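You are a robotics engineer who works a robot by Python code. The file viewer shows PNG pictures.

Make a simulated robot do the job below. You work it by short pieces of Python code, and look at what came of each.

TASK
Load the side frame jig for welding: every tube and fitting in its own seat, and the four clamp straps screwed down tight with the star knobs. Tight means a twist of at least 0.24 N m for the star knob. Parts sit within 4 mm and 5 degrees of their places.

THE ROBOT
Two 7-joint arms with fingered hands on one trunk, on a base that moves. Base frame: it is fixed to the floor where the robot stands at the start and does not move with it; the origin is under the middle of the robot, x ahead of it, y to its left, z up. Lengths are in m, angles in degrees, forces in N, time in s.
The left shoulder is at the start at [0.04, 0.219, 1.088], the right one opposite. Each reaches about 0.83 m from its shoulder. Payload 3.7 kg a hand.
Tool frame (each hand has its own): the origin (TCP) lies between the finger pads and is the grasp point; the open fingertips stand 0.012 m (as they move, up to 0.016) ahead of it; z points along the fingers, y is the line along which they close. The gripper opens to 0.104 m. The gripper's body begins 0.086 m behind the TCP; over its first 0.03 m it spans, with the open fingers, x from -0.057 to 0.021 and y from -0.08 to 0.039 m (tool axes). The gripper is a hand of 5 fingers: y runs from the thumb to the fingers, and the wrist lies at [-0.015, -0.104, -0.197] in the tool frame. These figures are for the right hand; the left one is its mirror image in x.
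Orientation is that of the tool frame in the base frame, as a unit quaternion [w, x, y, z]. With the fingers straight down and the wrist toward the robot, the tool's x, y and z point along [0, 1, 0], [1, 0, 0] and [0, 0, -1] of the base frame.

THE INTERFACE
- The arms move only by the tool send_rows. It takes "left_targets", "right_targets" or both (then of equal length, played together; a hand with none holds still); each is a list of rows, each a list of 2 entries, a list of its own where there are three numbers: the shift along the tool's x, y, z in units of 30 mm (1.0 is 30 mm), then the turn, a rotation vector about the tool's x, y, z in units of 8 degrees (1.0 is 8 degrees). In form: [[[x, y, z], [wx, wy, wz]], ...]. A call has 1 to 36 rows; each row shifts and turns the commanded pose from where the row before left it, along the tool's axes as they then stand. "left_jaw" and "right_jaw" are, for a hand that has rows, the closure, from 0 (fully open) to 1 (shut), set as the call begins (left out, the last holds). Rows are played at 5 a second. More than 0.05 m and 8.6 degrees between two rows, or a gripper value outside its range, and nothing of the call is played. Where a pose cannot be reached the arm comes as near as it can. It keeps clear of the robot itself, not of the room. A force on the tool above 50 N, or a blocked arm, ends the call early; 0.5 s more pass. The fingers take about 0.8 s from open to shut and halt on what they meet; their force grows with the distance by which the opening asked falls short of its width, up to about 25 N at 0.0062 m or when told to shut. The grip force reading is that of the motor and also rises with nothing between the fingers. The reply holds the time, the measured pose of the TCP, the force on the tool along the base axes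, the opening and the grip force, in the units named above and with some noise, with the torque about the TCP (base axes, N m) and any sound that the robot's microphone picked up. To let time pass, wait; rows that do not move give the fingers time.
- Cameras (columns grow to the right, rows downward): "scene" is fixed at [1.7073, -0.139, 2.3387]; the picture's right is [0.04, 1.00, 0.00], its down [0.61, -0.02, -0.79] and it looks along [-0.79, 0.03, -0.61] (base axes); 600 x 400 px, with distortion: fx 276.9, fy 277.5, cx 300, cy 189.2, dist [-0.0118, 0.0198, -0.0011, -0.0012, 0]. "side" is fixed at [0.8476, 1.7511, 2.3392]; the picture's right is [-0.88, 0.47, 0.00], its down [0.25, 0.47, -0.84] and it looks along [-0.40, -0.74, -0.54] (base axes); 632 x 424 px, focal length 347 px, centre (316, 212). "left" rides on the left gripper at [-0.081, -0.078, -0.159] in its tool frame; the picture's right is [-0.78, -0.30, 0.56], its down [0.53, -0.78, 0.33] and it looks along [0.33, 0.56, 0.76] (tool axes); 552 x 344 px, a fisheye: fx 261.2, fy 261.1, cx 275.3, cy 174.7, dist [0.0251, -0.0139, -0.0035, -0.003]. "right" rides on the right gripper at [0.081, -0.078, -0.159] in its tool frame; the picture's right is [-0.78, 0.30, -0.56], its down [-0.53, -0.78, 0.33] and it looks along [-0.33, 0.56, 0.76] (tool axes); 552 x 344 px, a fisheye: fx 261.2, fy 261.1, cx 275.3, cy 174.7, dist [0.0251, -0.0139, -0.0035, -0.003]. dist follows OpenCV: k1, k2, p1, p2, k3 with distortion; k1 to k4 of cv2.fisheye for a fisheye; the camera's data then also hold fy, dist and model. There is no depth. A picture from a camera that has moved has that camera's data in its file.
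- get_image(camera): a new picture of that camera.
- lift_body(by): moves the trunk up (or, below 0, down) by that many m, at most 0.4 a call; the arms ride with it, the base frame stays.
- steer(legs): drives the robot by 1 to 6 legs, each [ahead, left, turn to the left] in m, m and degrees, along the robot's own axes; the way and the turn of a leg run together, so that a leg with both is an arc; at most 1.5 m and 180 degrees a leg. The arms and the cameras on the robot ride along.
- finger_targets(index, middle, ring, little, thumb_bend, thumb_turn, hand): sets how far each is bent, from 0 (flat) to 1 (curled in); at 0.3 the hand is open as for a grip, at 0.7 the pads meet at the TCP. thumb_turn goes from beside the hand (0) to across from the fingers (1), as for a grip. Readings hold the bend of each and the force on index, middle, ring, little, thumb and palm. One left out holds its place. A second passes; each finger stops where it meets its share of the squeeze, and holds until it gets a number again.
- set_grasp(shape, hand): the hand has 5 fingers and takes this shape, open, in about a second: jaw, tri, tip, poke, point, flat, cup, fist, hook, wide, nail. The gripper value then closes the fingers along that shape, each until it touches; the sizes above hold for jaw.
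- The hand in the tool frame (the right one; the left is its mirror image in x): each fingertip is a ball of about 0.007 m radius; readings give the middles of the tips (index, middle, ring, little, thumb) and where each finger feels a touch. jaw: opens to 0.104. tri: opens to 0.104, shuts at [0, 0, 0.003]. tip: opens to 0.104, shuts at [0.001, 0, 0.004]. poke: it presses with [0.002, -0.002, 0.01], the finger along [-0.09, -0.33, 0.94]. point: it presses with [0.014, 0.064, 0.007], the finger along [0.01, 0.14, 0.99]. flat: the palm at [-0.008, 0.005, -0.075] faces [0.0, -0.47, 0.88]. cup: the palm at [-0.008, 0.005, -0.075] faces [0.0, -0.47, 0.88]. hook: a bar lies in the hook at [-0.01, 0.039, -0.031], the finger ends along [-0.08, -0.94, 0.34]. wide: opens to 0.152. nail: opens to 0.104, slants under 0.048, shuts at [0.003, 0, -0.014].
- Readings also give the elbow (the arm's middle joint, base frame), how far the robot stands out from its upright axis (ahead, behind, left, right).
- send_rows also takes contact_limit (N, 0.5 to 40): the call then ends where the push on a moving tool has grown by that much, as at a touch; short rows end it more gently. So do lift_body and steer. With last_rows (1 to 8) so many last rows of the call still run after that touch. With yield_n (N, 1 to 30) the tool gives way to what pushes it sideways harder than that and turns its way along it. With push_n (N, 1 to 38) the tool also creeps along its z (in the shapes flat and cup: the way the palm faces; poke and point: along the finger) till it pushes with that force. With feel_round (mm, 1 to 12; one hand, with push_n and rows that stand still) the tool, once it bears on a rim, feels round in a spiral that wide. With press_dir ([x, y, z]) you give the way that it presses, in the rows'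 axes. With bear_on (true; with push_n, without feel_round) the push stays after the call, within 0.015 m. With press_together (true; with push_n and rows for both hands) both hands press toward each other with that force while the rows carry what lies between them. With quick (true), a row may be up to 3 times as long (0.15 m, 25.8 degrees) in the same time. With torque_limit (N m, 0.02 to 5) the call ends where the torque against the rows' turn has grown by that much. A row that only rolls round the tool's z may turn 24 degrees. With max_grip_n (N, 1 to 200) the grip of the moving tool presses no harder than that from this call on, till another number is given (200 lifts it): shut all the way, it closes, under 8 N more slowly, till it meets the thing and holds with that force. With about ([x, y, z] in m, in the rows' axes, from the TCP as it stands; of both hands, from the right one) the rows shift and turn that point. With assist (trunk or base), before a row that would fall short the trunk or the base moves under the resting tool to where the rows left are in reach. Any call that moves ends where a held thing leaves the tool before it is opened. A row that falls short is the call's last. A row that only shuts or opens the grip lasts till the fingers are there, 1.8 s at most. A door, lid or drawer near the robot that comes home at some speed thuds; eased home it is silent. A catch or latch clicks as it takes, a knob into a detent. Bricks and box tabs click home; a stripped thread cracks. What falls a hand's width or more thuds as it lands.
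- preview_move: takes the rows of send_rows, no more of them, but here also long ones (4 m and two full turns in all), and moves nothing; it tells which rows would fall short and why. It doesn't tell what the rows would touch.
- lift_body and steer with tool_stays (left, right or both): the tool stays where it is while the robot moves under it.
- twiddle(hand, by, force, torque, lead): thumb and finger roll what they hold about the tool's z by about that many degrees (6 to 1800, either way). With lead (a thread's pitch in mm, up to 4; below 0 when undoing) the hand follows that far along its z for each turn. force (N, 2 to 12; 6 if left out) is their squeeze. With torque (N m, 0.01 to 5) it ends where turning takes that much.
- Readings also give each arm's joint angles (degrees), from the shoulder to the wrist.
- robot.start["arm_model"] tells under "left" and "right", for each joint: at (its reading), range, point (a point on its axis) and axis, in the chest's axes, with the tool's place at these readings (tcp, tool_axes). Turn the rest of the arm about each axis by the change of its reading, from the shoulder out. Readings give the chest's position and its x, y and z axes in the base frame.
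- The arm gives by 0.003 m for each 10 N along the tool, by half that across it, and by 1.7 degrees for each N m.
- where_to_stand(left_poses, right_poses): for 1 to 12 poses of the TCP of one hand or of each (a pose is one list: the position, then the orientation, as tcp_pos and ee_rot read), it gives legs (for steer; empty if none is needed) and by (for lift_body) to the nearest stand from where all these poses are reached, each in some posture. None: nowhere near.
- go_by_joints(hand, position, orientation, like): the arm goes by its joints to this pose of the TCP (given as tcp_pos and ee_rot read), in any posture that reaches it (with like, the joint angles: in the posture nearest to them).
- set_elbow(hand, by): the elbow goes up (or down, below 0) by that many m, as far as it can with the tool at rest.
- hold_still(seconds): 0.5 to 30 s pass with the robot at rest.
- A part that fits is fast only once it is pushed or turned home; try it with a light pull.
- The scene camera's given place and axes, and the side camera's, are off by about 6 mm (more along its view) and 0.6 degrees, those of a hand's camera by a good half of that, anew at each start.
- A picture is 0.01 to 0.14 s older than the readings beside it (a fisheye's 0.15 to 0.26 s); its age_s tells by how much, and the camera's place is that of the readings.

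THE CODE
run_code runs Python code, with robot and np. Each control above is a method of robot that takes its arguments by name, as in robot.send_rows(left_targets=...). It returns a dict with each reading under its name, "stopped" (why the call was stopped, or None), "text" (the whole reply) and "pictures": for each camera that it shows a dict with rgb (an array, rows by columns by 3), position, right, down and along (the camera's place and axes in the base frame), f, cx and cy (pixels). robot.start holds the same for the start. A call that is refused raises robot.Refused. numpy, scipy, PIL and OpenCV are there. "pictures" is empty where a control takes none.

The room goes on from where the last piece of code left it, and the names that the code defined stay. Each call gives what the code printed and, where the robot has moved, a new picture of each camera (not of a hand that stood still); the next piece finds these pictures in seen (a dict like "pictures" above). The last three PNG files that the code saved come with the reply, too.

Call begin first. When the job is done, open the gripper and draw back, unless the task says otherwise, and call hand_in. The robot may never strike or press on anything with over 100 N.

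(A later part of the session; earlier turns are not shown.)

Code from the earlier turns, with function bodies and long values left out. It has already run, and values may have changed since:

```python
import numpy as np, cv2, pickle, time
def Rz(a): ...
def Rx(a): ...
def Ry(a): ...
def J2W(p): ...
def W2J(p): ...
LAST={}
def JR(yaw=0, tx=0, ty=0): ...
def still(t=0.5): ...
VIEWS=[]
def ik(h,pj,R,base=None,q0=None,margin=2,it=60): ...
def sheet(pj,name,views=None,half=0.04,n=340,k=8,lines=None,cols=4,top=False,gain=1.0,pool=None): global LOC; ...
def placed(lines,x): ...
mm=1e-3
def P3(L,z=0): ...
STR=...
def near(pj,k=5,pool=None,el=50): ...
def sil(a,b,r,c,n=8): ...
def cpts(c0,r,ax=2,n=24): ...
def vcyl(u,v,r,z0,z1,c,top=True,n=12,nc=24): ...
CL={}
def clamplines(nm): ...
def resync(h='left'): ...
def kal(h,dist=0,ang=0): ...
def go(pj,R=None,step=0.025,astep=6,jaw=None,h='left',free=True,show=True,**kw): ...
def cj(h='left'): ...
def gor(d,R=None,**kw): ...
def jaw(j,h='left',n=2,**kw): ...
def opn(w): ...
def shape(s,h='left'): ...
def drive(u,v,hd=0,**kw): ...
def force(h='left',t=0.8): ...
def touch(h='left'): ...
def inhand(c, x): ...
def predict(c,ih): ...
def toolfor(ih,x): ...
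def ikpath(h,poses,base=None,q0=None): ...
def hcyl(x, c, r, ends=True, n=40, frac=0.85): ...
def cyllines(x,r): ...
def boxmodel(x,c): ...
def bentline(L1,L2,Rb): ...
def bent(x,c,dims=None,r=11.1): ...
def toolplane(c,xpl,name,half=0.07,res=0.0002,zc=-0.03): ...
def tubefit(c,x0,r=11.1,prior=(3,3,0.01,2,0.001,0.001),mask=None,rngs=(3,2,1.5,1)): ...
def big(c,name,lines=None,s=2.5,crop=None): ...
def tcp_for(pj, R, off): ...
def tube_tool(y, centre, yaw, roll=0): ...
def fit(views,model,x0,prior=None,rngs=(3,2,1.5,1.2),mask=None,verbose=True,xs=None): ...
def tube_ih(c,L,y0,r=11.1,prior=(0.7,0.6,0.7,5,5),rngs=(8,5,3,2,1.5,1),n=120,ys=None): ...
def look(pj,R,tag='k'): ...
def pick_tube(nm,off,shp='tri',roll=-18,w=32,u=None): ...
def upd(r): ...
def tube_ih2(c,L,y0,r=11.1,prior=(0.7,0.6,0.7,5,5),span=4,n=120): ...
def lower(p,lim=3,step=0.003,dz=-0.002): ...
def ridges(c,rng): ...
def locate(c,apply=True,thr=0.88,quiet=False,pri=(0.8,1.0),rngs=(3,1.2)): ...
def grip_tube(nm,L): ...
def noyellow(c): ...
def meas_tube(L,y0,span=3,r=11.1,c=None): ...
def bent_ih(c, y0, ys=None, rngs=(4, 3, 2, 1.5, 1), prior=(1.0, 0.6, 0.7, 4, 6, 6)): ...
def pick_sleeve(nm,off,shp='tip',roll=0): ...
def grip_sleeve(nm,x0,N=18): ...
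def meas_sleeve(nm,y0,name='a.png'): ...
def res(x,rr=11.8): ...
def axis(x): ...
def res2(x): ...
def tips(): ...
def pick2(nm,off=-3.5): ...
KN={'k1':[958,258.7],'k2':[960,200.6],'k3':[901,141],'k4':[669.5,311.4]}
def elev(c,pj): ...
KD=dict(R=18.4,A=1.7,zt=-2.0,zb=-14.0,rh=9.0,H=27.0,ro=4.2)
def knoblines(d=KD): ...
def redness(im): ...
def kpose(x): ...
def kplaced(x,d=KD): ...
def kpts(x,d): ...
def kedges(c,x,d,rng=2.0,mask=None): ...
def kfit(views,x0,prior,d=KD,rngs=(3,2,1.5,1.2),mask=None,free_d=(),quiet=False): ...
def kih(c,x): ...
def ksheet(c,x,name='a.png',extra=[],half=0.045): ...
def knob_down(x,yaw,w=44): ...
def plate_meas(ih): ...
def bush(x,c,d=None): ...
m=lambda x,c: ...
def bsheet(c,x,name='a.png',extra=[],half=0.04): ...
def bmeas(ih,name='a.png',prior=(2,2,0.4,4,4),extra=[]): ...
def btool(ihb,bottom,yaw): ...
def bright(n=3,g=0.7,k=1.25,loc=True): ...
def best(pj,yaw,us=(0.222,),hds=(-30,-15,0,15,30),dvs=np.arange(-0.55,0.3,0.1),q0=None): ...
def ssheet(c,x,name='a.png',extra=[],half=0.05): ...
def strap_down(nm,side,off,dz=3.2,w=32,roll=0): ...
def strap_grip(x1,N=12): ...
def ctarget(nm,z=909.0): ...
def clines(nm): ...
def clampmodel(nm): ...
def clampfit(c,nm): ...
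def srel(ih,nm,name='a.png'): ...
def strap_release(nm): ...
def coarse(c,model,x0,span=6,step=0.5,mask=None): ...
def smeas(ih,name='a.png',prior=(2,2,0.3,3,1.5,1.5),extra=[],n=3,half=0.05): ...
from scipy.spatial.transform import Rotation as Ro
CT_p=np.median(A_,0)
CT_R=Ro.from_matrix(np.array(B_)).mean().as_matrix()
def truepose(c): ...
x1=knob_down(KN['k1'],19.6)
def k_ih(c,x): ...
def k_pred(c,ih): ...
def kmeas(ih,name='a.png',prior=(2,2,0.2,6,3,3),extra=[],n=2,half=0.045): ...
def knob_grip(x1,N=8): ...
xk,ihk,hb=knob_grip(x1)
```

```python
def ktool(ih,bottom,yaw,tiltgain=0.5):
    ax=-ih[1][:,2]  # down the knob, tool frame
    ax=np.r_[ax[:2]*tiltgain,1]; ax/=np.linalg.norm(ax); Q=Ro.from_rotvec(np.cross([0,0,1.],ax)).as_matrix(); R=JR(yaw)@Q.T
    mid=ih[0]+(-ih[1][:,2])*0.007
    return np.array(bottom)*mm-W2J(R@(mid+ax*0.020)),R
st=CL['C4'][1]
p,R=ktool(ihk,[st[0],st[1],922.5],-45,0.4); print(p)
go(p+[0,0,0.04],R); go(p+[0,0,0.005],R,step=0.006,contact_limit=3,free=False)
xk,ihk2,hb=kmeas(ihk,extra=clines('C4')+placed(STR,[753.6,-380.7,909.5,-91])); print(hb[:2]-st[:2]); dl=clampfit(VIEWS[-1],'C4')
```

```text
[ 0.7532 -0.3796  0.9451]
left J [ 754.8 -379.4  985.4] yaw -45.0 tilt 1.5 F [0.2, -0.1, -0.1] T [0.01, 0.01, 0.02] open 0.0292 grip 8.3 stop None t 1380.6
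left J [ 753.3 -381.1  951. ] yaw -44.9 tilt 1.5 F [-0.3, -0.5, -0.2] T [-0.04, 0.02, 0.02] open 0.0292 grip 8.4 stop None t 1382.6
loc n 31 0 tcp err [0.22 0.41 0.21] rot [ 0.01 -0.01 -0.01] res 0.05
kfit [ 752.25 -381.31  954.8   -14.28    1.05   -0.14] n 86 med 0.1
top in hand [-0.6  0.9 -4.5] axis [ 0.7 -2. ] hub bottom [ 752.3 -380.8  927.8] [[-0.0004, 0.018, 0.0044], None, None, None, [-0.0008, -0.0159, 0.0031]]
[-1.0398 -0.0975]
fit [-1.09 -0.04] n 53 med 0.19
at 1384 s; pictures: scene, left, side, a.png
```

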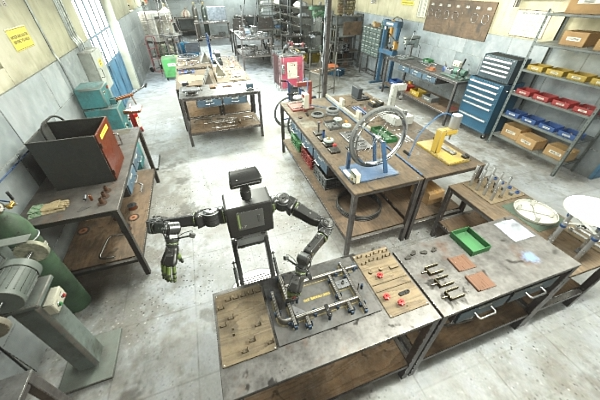

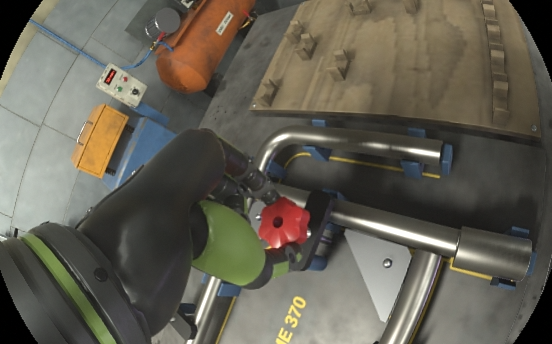

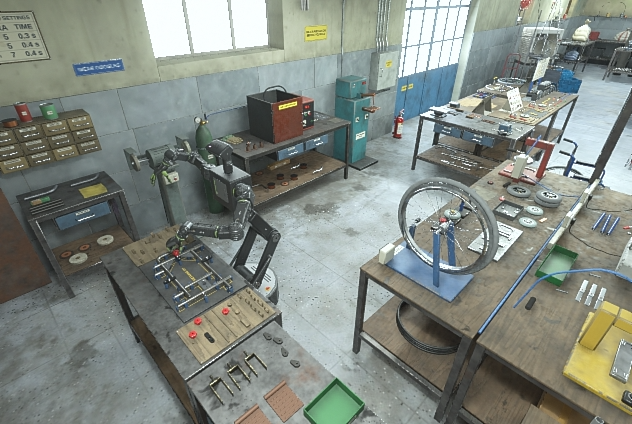

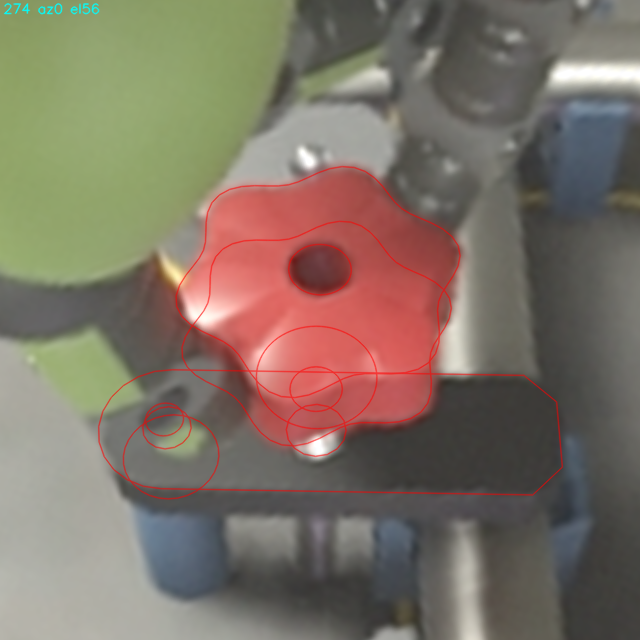

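```python
q=cj(); r=go(q+[0,0,-0.012],step=0.0015,contact_limit=2,free=False); print(force(),touch()); print(r['text'][:600])
xk,ihk2,hb=kmeas(ihk2,extra=clines('C4')); print(hb[:2]-st[:2]); dl=clampfit(VIEWS[-1],'C4')
```

```text
STOPPED: stopped in row 5 (left hand): the force on the tool changed by as much as was asked; the commanded pose now lies on the row's line, as far along as the tool got
left J [ 753.6 -380.2  947.2] yaw -44.9 tilt 1.5 F [-0.3, 0.0, 1.3] T [0.01, 0.01, -0.01] open 0.0292 grip 8.5 stop stopped in row 5 (left hand): the force on the tool changed by as much as was asked; the commanded pose now lies on the row's line, as far along as the tool got t 1385.2
(array([0.01, 0.3 , 0.93]), array([-0.01, -0.03, -0.02])) [[0.0003, 0.0184, 0.0035], None, None, None, [0.0009, -0.0164, 0.0031]]
clock: 1385.2
left_tcp_pos: [0.8312, -0.1472, 0.9472]
left_ee_rot: [0.01, 0.858, 0.514, 0.008]
left_wrist_force: [-0.3, 0.0, 1.3]
left_torque: [0.01, 0.01, -0.01]
left_opening: 0.0292
left_grip_force: 8.5
left_shape: tip
left_bend: [0.58, 1.0, 1.0, 1.0, 0.6, 1.0]
left_finger forces: [6.8, 0.0, 0.0, 0.0, 7.0, 0.1]
left_fingertips: [[-0.0001, 0.0221, 0.0038], [0.009, -0.0026, -0.0601], [0.0248, -0.0048, -0.0655], [0.0367, -0.006, -0.0714], [0.0008, -0.0211, 0.0025]]
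left_touch: [[-0.0003, 0.0174, 0.004], -, -, -, [0.0007, -0.0164, 0.003]]
left_joint angles: [70.3, 45.1, -74.6, 98.3, 71.5, -54.8,
loc n 32 0 tcp err [ 0.64 -0.11  0.42] rot [ 0.01 -0.02 -0.  ] res 0.05
kfit [ 755.07 -381.27  952.    -14.6     0.77   -0.03] n 87 med 0.1
top in hand [-0.4  0.9 -4.5] axis [ 0.4 -1.9] hub bottom [ 755.1 -380.9  925. ] [[-0.0002, 0.0181, 0.0044], None, None, None, [0.0009, -0.016, 0.0025]]
[ 1.7201 -0.1869]
fit [ 0.03 -0.08] n 49 med 0.14
at 1387 s; pictures: scene, side, a.png
```

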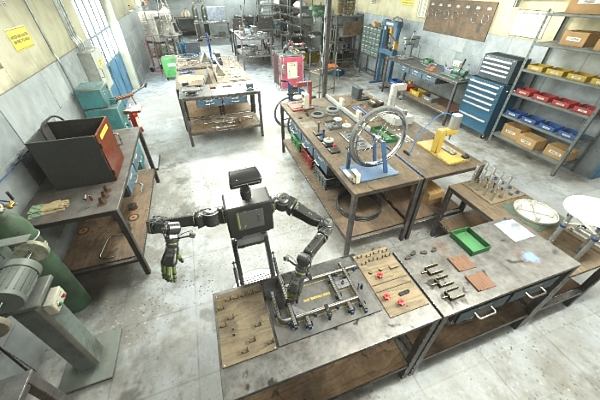

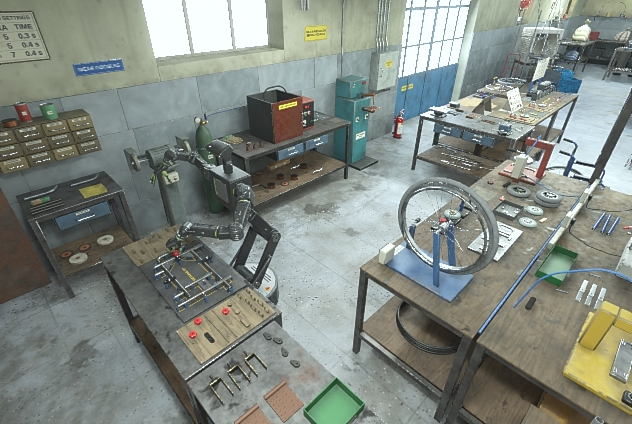

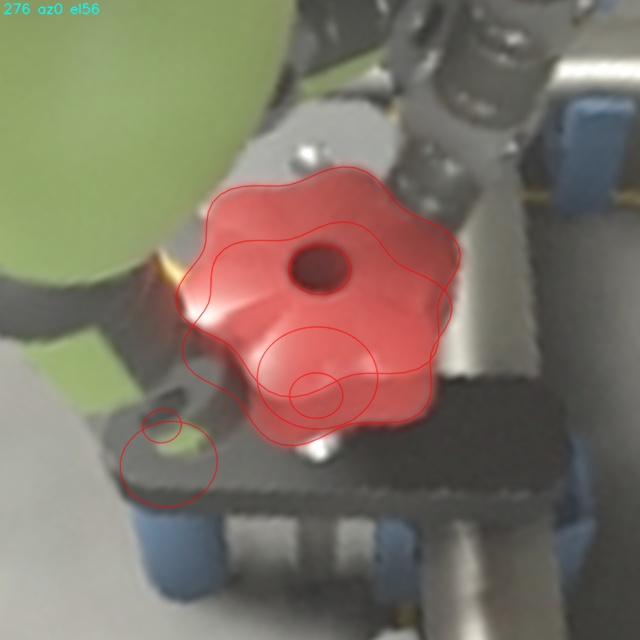

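```python
def krel(ih,nm,name='a.png'):
    x,ih2,hb=kmeas(ih,name,extra=clines(nm)); dl=clampfit(VIEWS[-1],nm); e=hb[:2]-CL[nm][1][:2]-dl*0.7
    print('HUB - STUD',np.round(e,2),'hub z',round(hb[2],1),'tilt',np.round(x[4:],1)); return e,x,ih2,hb
gor([0,0,0.0015],step=0.002); gor([-0.0018,0.0001,0],step=0.002)
e,xk,ihk2,hb=krel(ihk2,'C4','b.png')
r=gor([0,0,-0.008],step=0.001,contact_limit=2,free=False); print(force())
e,xk,ihk2,hb=krel(ihk2,'C4')
```

```text
left J [ 754.9 -380.7  948. ] yaw -44.9 tilt 1.5 F [-0.3, 0.9, 0.2] T [0.03, 0.0, 0.01] open 0.0292 grip 7.8 stop None t 1387.5
left J [ 752.6 -379.6  948.2] yaw -44.9 tilt 1.5 F [-0.6, -0.3, 0.1] T [-0.02, 0.0, -0.04] open 0.0292 grip 7.8 stop None t 1388.0
loc n 36 0 tcp err [ 0.45  1.47 -0.31] rot [0.04 0.   0.01] res 0.03
kfit [ 753.84 -380.57  952.79  -14.25    1.32   -0.5 ] n 86 med 0.1
top in hand [-0.5  0.9 -4.6] axis [ 1.1 -2. ] hub bottom [ 754.1 -379.9  925.8] [[-0.0004, 0.0177, 0.004], None, None, None, [0.0014, -0.017, 0.0025]]
fit [ 0.36 -0.03] n 53 med 0.12
HUB - STUD [0.46 0.79] hub z 925.8 tilt [ 1.3 -0.5]
left J [ 751.8 -380.   941.5] yaw -44.9 tilt 1.5 F [1.0, 1.3, 0.2] T [-0.01, 0.0, -0.02] open 0.0291 grip 8.1 stop None t 1391.2
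(array([-0.1 , -0.12, -0.55]), array([-0.02, -0.01,  0.  ]))
loc n 39 0 tcp err [1.29 0.32 1.31] rot [ 0.03 -0.04 -0.03] res 0.04
kfit [ 752.88 -381.07  945.76  -13.38    1.54   -0.61] n 87 med 0.12
top in hand [-0.9  0.3 -4.7] axis [ 1.4 -2. ] hub bottom [ 753.2 -380.3  918.8] [[-0.0001, 0.0178, 0.0046], None, None, None, [-0.0009, -0.0154, 0.0032]]
fit [ 0.49 -0.04] n 51 med 0.19
HUB - STUD [-0.53  0.41] hub z 918.8 tilt [ 1.5 -0.6]
at 1393 s; pictures: scene, left, side, b.png, a.png
```

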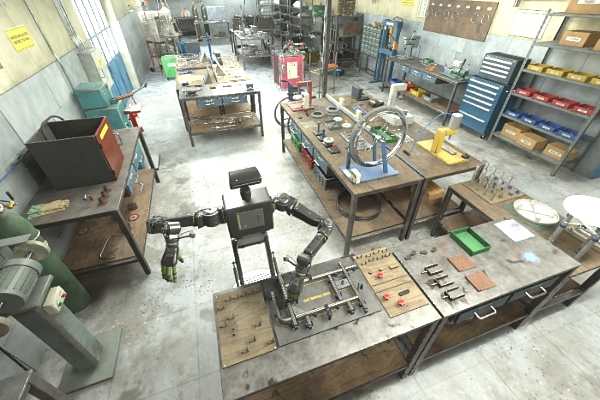

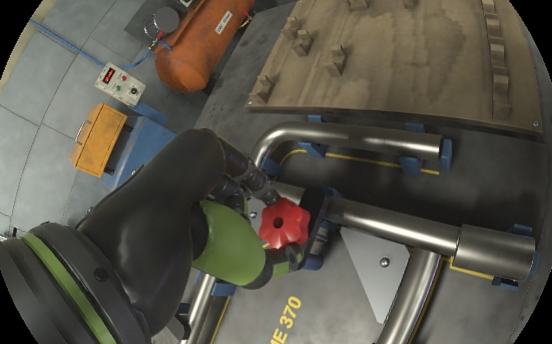

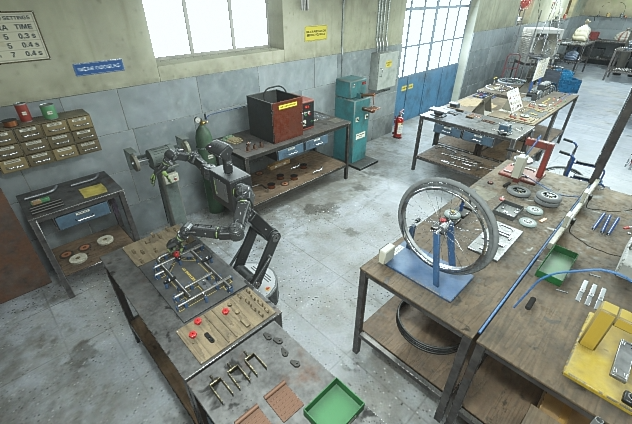

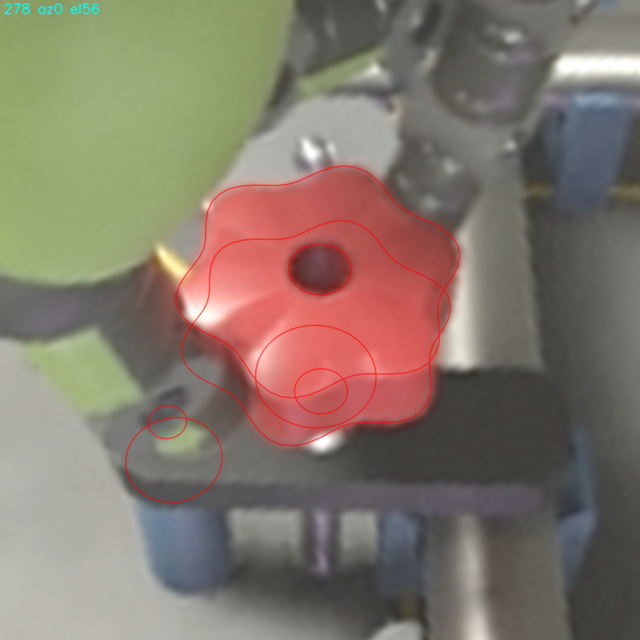

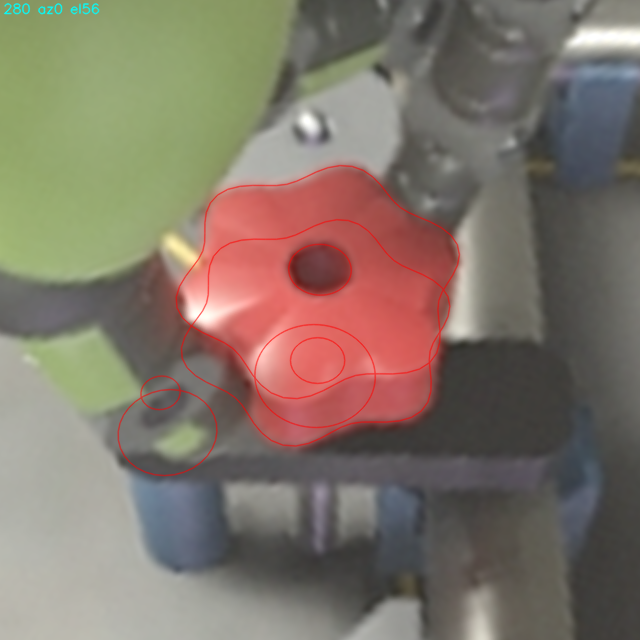

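```python
r=gor([0,0,-0.010],step=0.001,contact_limit=2,free=False); print(force())
e,xk,ihk2,hb=krel(ihk2,'C4')
```

```text
STOPPED: stopped in row 4 (left hand): the force on the tool changed by as much as was asked; the commanded pose now lies on the row's line, as far along as the tool got
left J [ 752.3 -379.6  939. ] yaw -44.9 tilt 1.3 F [0.9, 0.0, 0.2] T [0.0, 0.03, 0.01] open 0.0287 grip 8.9 stop stopped in row 4 (left hand): the force on the tool changed by as much as was asked; the commanded pose now lies on the row's line, as far along as the tool got t 1394.3
(array([ 0.4 ,  0.83, -0.26]), array([0.02, 0.01, 0.02]))
loc n 40 0 tcp err [ 0.2   0.49 -0.12] rot [0.02 0.   0.  ] res 0.03
kfit [ 752.95 -380.71  944.77  -13.29    1.65    0.86] n 84 med 0.08
top in hand [-0.5  0.6 -4.6] axis [ 0.3 -3.2] hub bottom [ 752.5 -379.9  917.8] [[-0.0001, 0.0185, 0.0035], None, None, None, [0.0009, -0.0159, 0.0028]]
fit [-0.03  0.09] n 50 med 0.14
HUB - STUD [-0.8   0.73] hub z 917.8 tilt [1.7 0.9]
at 1396 s; pictures: scene, side, a.png
```

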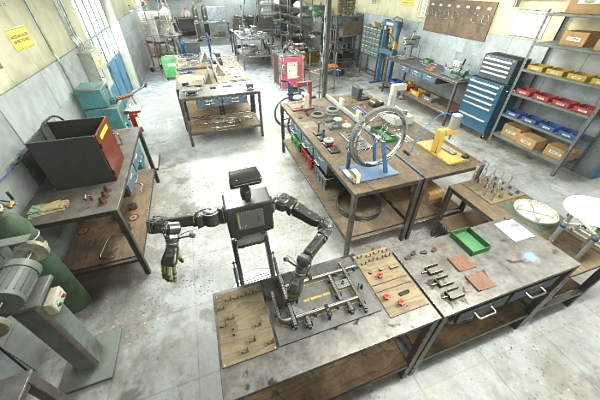

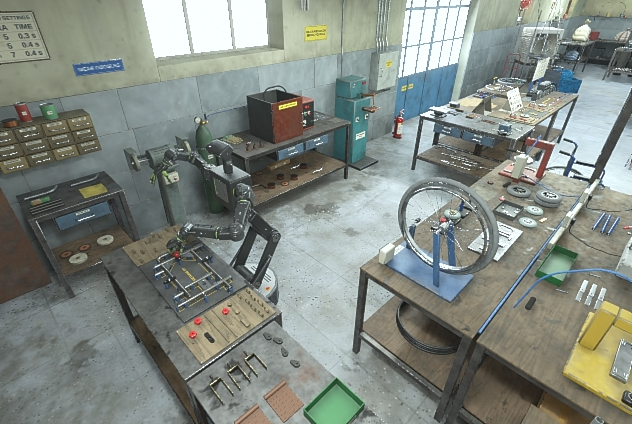

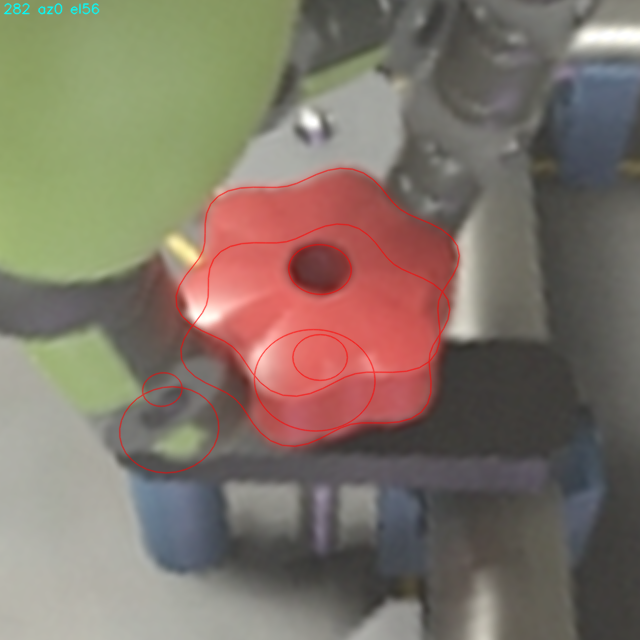

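```python
q=cj(); go(q+[0.0005,0.0003,0],JR(-45),astep=1); print(force())
r=gor([0,0,-0.010],step=0.001,contact_limit=3,free=False); print(force(1.5))
e,xk,ihk2,hb=krel(ihk2,'C4')
```

```text
left J [ 752.5 -379.5  939.1] yaw -45.2 tilt 0.5 F [-0.3, -0.3, 0.1] T [-0.02, 0.03, -0.01] open 0.0286 grip 8.1 stop None t 1396.6
(array([ 0.09, -0.41, -0.49]), array([-0.  ,  0.03,  0.02]))
STOPPED: stopped in row 5 (left hand): the force on the tool changed by as much as was asked; the commanded pose now lies on the row's line, as far along as the tool got
left J [ 752.6 -379.6  938.8] yaw -45.1 tilt 0.5 F [-0.1, -0.3, 1.6] T [0.0, 0.0, 0.02] open 0.0286 grip 7.6 stop stopped in row 5 (left hand): the force on the tool changed by as much as was asked; the commanded pose now lies on the row's line, as far along as the tool got t 1398.9
Traceback (most recent call last):
  File "code169", line 2, in <module>
    r=gor([0,0,-0.010],step=0.001,contact_limit=3,free=False); print(force(1.5))
                                                                     ~~~~~^^^^^
  File "code29", line 3, in force
    r=still(t); return np.round(W2J(r[h+'_mean force']),2),np.round(W2J(r[h+'_torque']),2)
                                      ~^~~~~~~~~~~~~~
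TypeError: unsupported operand type(s) for +: 'float' and 'str'
at 1400 s; pictures: scene, side
```

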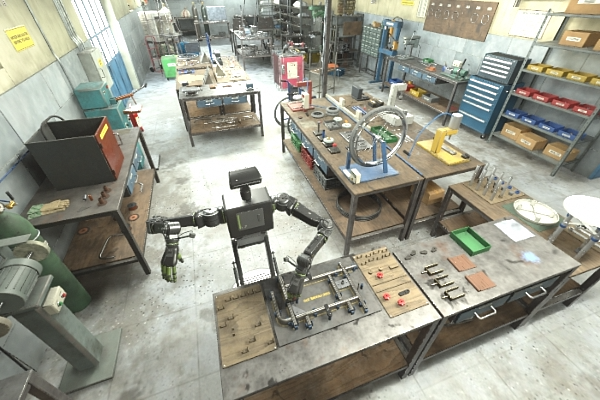

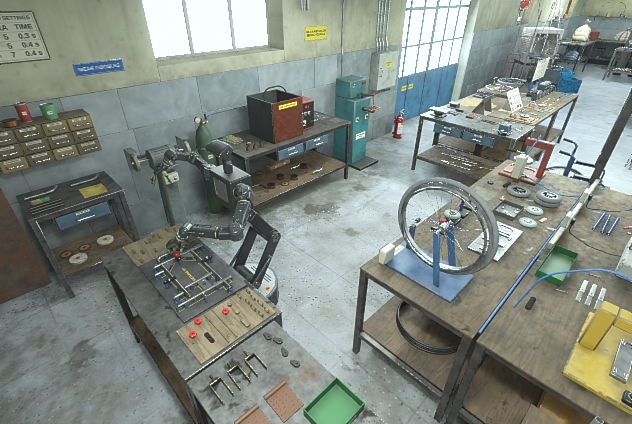

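```python
print(force())
e,xk,ihk2,hb=krel(ihk2,'C4','b.png')
r=upd(robot.twiddle(hand='left',by=360,force=6,torque=0.12,lead=1.25)); resync('left')
print(r['stopped']); print([l for l in r['text'].split('\n') if not l.startswith('right_')])
print(force())
x0=xk.copy()
c=bright(2,1,1)
for ph in (0,20,40):
    x=kfit([c],[st[0],st[1],xk[2]-1,xk[3]+ph,0,0],(1,1,2,20,2,2),rngs=(4,3,2,1.5,1.2))
ksheet(c,x)
```

```text
(array([2.05, 0.08, 0.25]), array([-0.01, -0.03,  0.05]))
loc n 31 0 tcp err [ 0.13 -1.3   0.13] rot [-0.02 -0.01  0.01] res 0.04
kfit [ 753.3  -380.95  944.38  -13.59    1.28    1.2 ] n 86 med 0.09
top in hand [-0.4  0.6 -4.7] axis [ 0.2 -2.1] hub bottom [ 752.7 -380.3  917.4] [[-0.0001, 0.0176, 0.0044], None, None, None, [0.0017, -0.0157, 0.003]]
fit [ 0.07 -0.14] n 52 med 0.14
HUB - STUD [-0.67  0.47] hub z 917.4 tilt [1.3 1.2]
None
['clock: 1423.9', 'left_tcp_pos: [0.8308, -0.147, 0.9381]', 'left_ee_rot: [0.004, 0.859, 0.512, -0.001]', 'left_wrist_force: [0.0, 0.2, -0.8]', 'left_torque: [0.01, -0.03, -0.03]', 'left_opening: 0.0389', 'left_grip_force: 0.0', 'left_shape: tip', 'left_bend: [0.55, 0.95, 0.97, 0.99, 0.56, 1.0]', 'left_finger forces: [0.1, 0.0, 0.1, 0.1, 0.0, 0.0]', 'left_fingertips: [[-0.0007, 0.0277, 0.004], [0.0083, -0.0034, -0.0513], [0.0246, -0.0055, -0.0593], [0.0364, -0.0071, -0.0651], [0.002, -0.0265, 0.0022]]', 'left_joint angles: [69.6, 44.6, -74.8, 97.4, 71.9, -55.0, 6.8]', 'left_elbow: [0.4894, 0.0668, 1.1294]', 'trunk travel left (down, up): [-0.445, 0.027]', 'robot x, y, heading: [0.3547, -0.4221, 16.6]', 'stands out: [0.592, 0.311, 0.5, 0.603]', 'chest position: [0.3588, -0.4228, 1.207]', 'chest axes: [[0.9585, 0.2851, -0.0014], [-0.2851, 0.9585, 0.0009], [0.0017, -0.0005, 1.0]]', 'fingers rolled: 359.0', 'strokes: 11']
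(array([ 0.35, -0.04, -0.23]), array([0.01, 0.01, 0.  ]))
loc n 36 0 tcp err [-0.04  0.07  0.04] rot [-0.  0. -0.] res 0.04
kfit [ 753.32 -380.83  942.68  -19.23    0.64    1.43] n 93 med 0.09
kfit [ 752.85 -380.83  943.58   -7.34   -0.19   -3.06] n 46 med 0.12
kfit [ 753.34 -380.83  942.65   40.76    0.66    1.41] n 92 med 0.09
at 1426 s; pictures: scene, left, side, b.png, a.png
```

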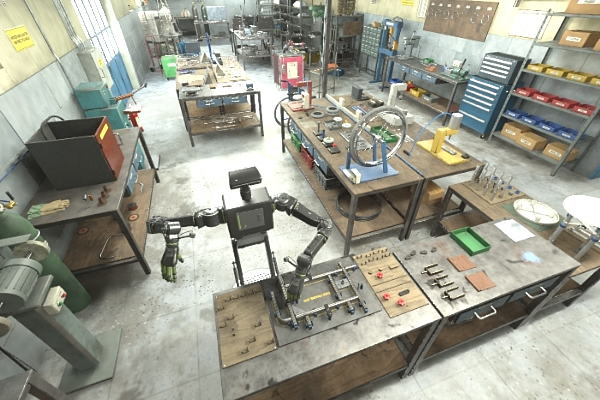

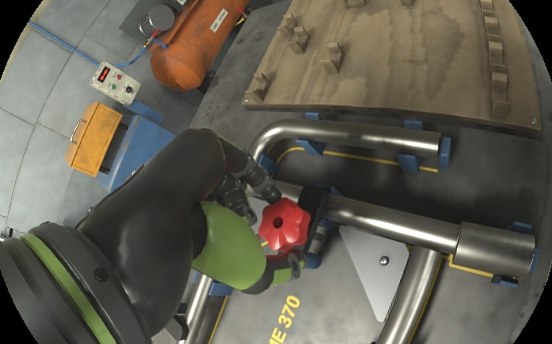

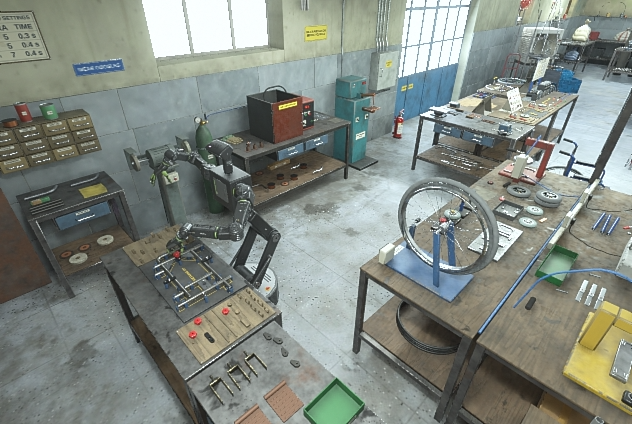

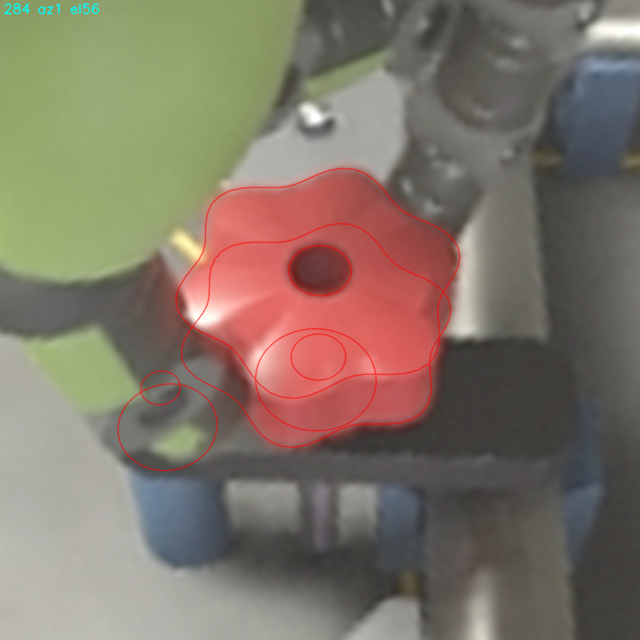

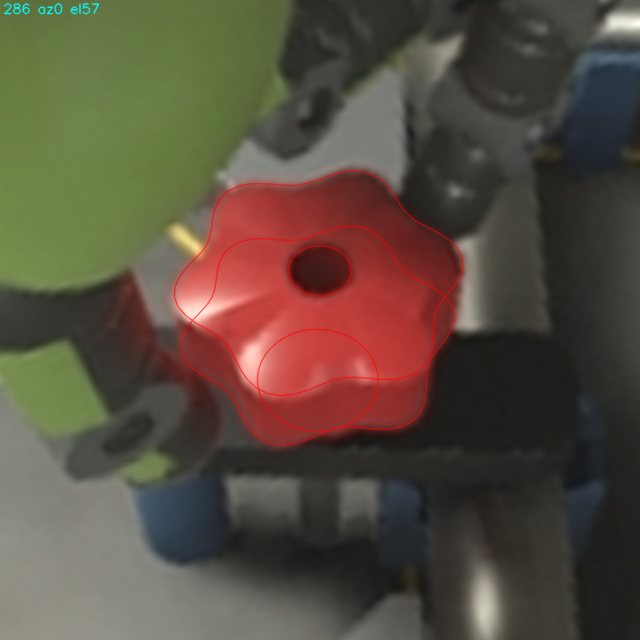

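```python
def kstate(nm,z0,name='a.png'):
    st=CL[nm][1]; c=bright(2,1,1); res=[]
    for ph in (0,20,40):
        x=kfit([c],[st[0],st[1],z0,ph,0,0],(0.5,0.5,3,20,0.5,0.5),rngs=(4,3,2,1.5,1.2),quiet=True); res.append((len(kedges(c,x,KD,1.0)),x))
    n,x=max(res,key=lambda a:a[0]); print('knob',np.round(x,2),n,'in hand',np.round(k_ih(c,x)[0]*1e3,1)); ksheet(c,x,name); return x,k_ih(c,x)[0]*1e3
def tw(by,torque=0.12,lead=1.25,force_=6):
    r=upd(robot.twiddle(hand='left',by=by,force=force_,torque=torque,lead=lead)); resync('left')
    L=r['text'].split('\n'); k=[i for i,l in enumerate(L) if l.startswith('chest axes')][0]
    print('stopped',r['stopped'],L[0],L[k+1:],'tcp',np.round(cj()*1e3,1),'T',r['left_torque']); return r
r=tw(720)
xs,ihs=kstate('C4',940)
```

```text
stopped None clock: 1465.9 ['fingers rolled: 718.0', 'strokes: 19'] tcp [ 752.1 -379.1  936. ] T [-0.01, 0.05, 0.01]
loc n 46 0 tcp err [ 0.21 -0.31 -0.78] rot [0.01 0.01 0.04] res 0.03
knob [ 754.07 -380.68  938.7    23.19   -0.07    0.64] 96 in hand [-0.1  0.8 -3.4]
at 1467 s; pictures: scene, side, a.png
```

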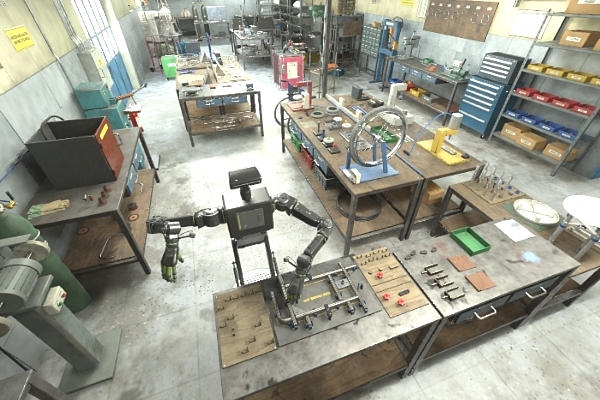

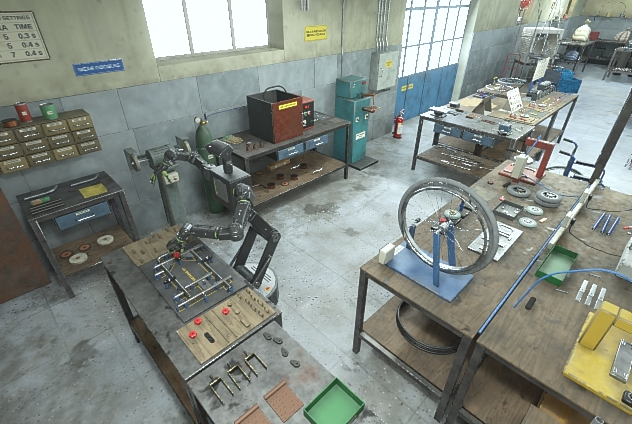

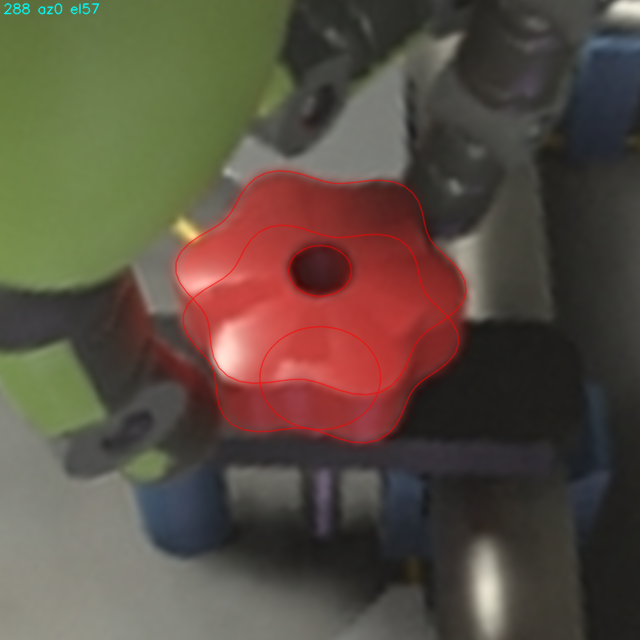

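```python
r=tw(1080,torque=0.12)
xs,ihs=kstate('C4',936.5)
```

```text
stopped the twist at the wrist rose to the torque asked for clock: 1497.4 ['fingers rolled: 221.0', 'strokes: 8', 'stopped: the twist at the wrist rose to the torque asked for'] tcp [ 753.  -380.   937.5] T [0.04, 0.02, 0.0]
loc n 24 0 tcp err [-0.05 -0.3   0.  ] rot [-0.01 -0.    0.  ] res 0.02
knob [ 753.43 -380.43  939.62  -16.6     0.25    0.69] 89 in hand [-0.1  0.4 -1.3]
at 1498 s; pictures: scene, left, side, a.png
```

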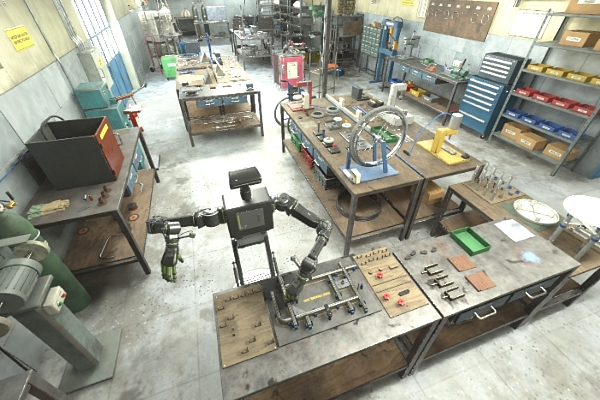

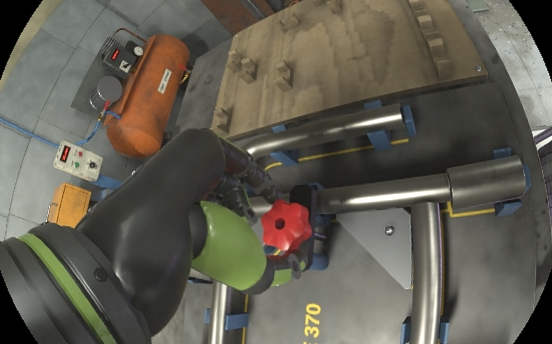

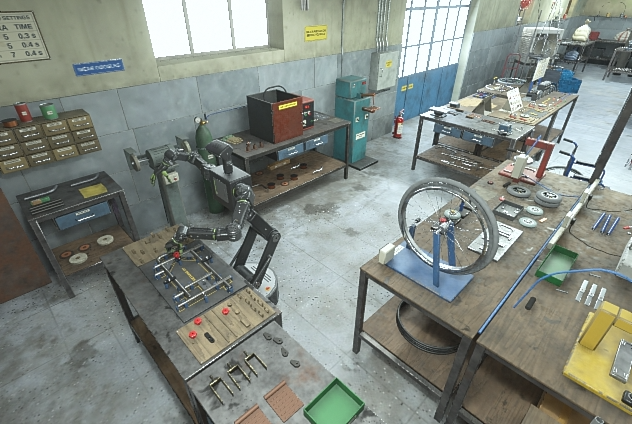

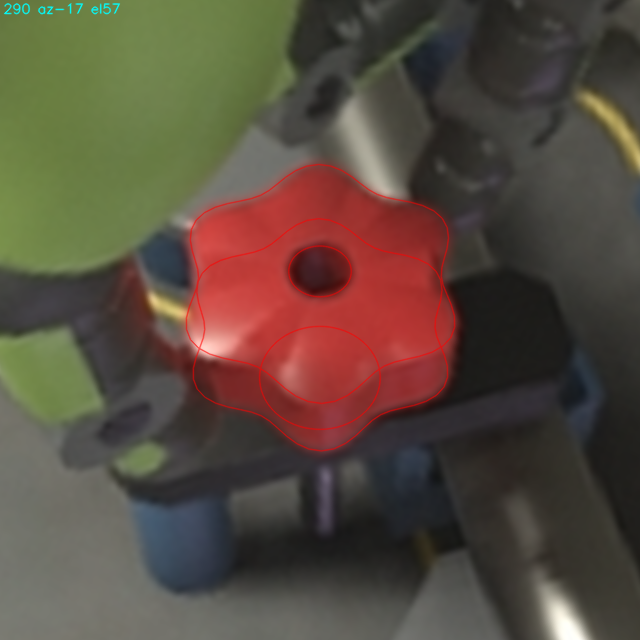

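```python
gor([0,0,0.03],step=0.005,contact_limit=3); gor([0,0,0.04])
camt=CT_R.T@(-CT_p); print(camt, CT_R)
def campose(cam,az,pitch,roll=0):
    # tool pose with the camera at cam (J, m); the tool's horizontal heading is az, its z pitched below horizontal by pitch
    R0=JR(az-45)  # camera offset lies opposite az
    ax=J2W(np.array([-np.sin(np.radians(az)),np.cos(np.radians(az)),0]))
    R=Ro.from_rotvec(-ax*np.radians(90-pitch)).as_matrix()@R0
    return np.array(cam)-W2J(R@camt),R
for az,cam in [(0,[0.56,-0.38,0.96]),(20,[0.57,-0.44,0.96]),(-20,[0.57,-0.31,0.96])]:
  for pitch in (25,35):
    p_,R_=campose(cam,az,pitch); print(az,pitch,np.round(p_,3),'wrist',np.round(p_+W2J(R_@np.array([0.015,-0.104,-0.197])),3),'look',np.round(W2J(R_@CT_R[2]),2),ik('left',p_,R_))
```

```text
left J [ 752.3 -379.2  966.8] yaw -64.2 tilt 0.3 F [-0.2, 1.0, 0.4] T [-0.04, -0.02, 0.02] open 0.0389 grip 0.1 stop None t 1500.3
left J [ 753.3 -379.9 1007.8] yaw -64.2 tilt 0.3 F [-0.1, 0.6, 0.4] T [0.02, 0.02, 0.0] open 0.0389 grip 0.1 stop None t 1501.1
[-0.0794 -0.075  -0.1588] [[-0.7809 -0.2914  0.5525]
 [ 0.5278 -0.7809  0.3342]
 [ 0.334   0.5526  0.7636]]
0 25 [ 0.75  -0.377  0.992] wrist [ 0.545 -0.293  1.018] look [ 0.96 -0.15  0.25] (array([ 14.4,  41.4, -36.7, 119.6, -27.2, -23.4,  27.1]), np.float64(0.0))
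0 35 [ 0.753 -0.377  0.958] wrist [ 0.555 -0.293  1.02 ] look [ 0.99 -0.15  0.08] (array([ 21.6,  45.3, -44.8, 117.8, -15.7, -29. ,  27.2]), np.float64(0.0))
20 25 [ 0.748 -0.372  0.992] wrist [ 0.526 -0.363  1.018] look [0.95 0.18 0.25] (array([ 33.1,  41. , -65. , 121.3, -43.2, -63.3,  45.1]), np.float64(0.0))
20 35 [ 0.75  -0.371  0.958] wrist [ 0.536 -0.36   1.02 ] look [0.98 0.19 0.08] (array([ 35.5,  41.6, -66.2, 119.9, -31.9, -63.6,  46.2]), np.float64(0.0))
-20 25 [ 0.75  -0.372  0.992] wrist [ 0.586 -0.223  1.018] look [ 0.85 -0.47  0.25] (array([ 31. ,  57.4, -53.2, 110.1,  52.3,   8.3, -34.1]), np.float64(0.1))
-20 35 [ 0.752 -0.373  0.958] wrist [ 0.595 -0.226  1.02 ] look [ 0.87 -0.48  0.08] (array([ 36.3,  57.3, -58.7, 108.4,  55.3,   0.7, -31. ]), np.float64(0.0))
at 1501 s; pictures: scene, left, side
```

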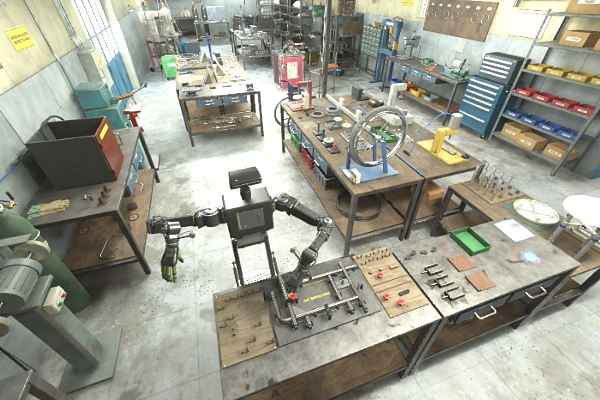

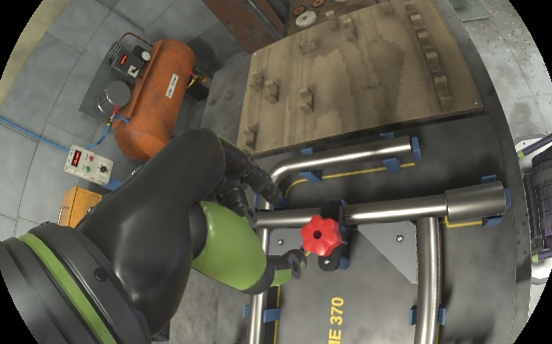

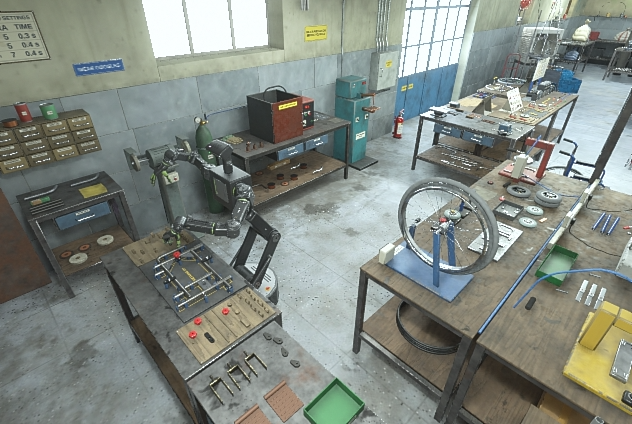

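```python
p_,R_=campose([0.565,-0.385,0.972],0,27); print(p_)
go(p_+[0,0,0.04],R_,astep=5); go(p_,R_,step=0.008,contact_limit=5)
print(LAST['left_elbow'])
c=bright(3,0.75,1.15)
S=sheet(np.array([0.7534,-0.3807,0.91]),'a.png',views=[c],half=0.05,n=900)
S=sheet(np.array([0.7534,-0.3807,0.91]),'b.png',views=[c],half=0.05,n=900,lines=kplaced(xs,KD)+placed(STR,[753.6,-380.7,909,-91])+placed(STR,[753.6,-380.7,901,-91]))
```

```text
[ 0.7561 -0.3819  0.9972]
left J [ 755.3 -381.8 1037.8] yaw -65.5 tilt 63.0 F [-1.0, 0.0, 0.1] T [-0.02, -0.04, 0.0] open 0.0389 grip 0.1 stop None t 1504.6
left J [ 756.8 -383.1  998.6] yaw -65.5 tilt 63.0 F [0.1, -0.6, 0.3] T [-0.01, 0.01, 0.01] open 0.0389 grip 0.1 stop None t 1506.9
[0.3733, 0.0353, 0.9984]
loc n 32 0 tcp err [-0.01 -0.2   0.1 ] rot [-0.01  0.01  0.01] res 0.07
at 1508 s; pictures: scene, left, side, a.png, b.png
```

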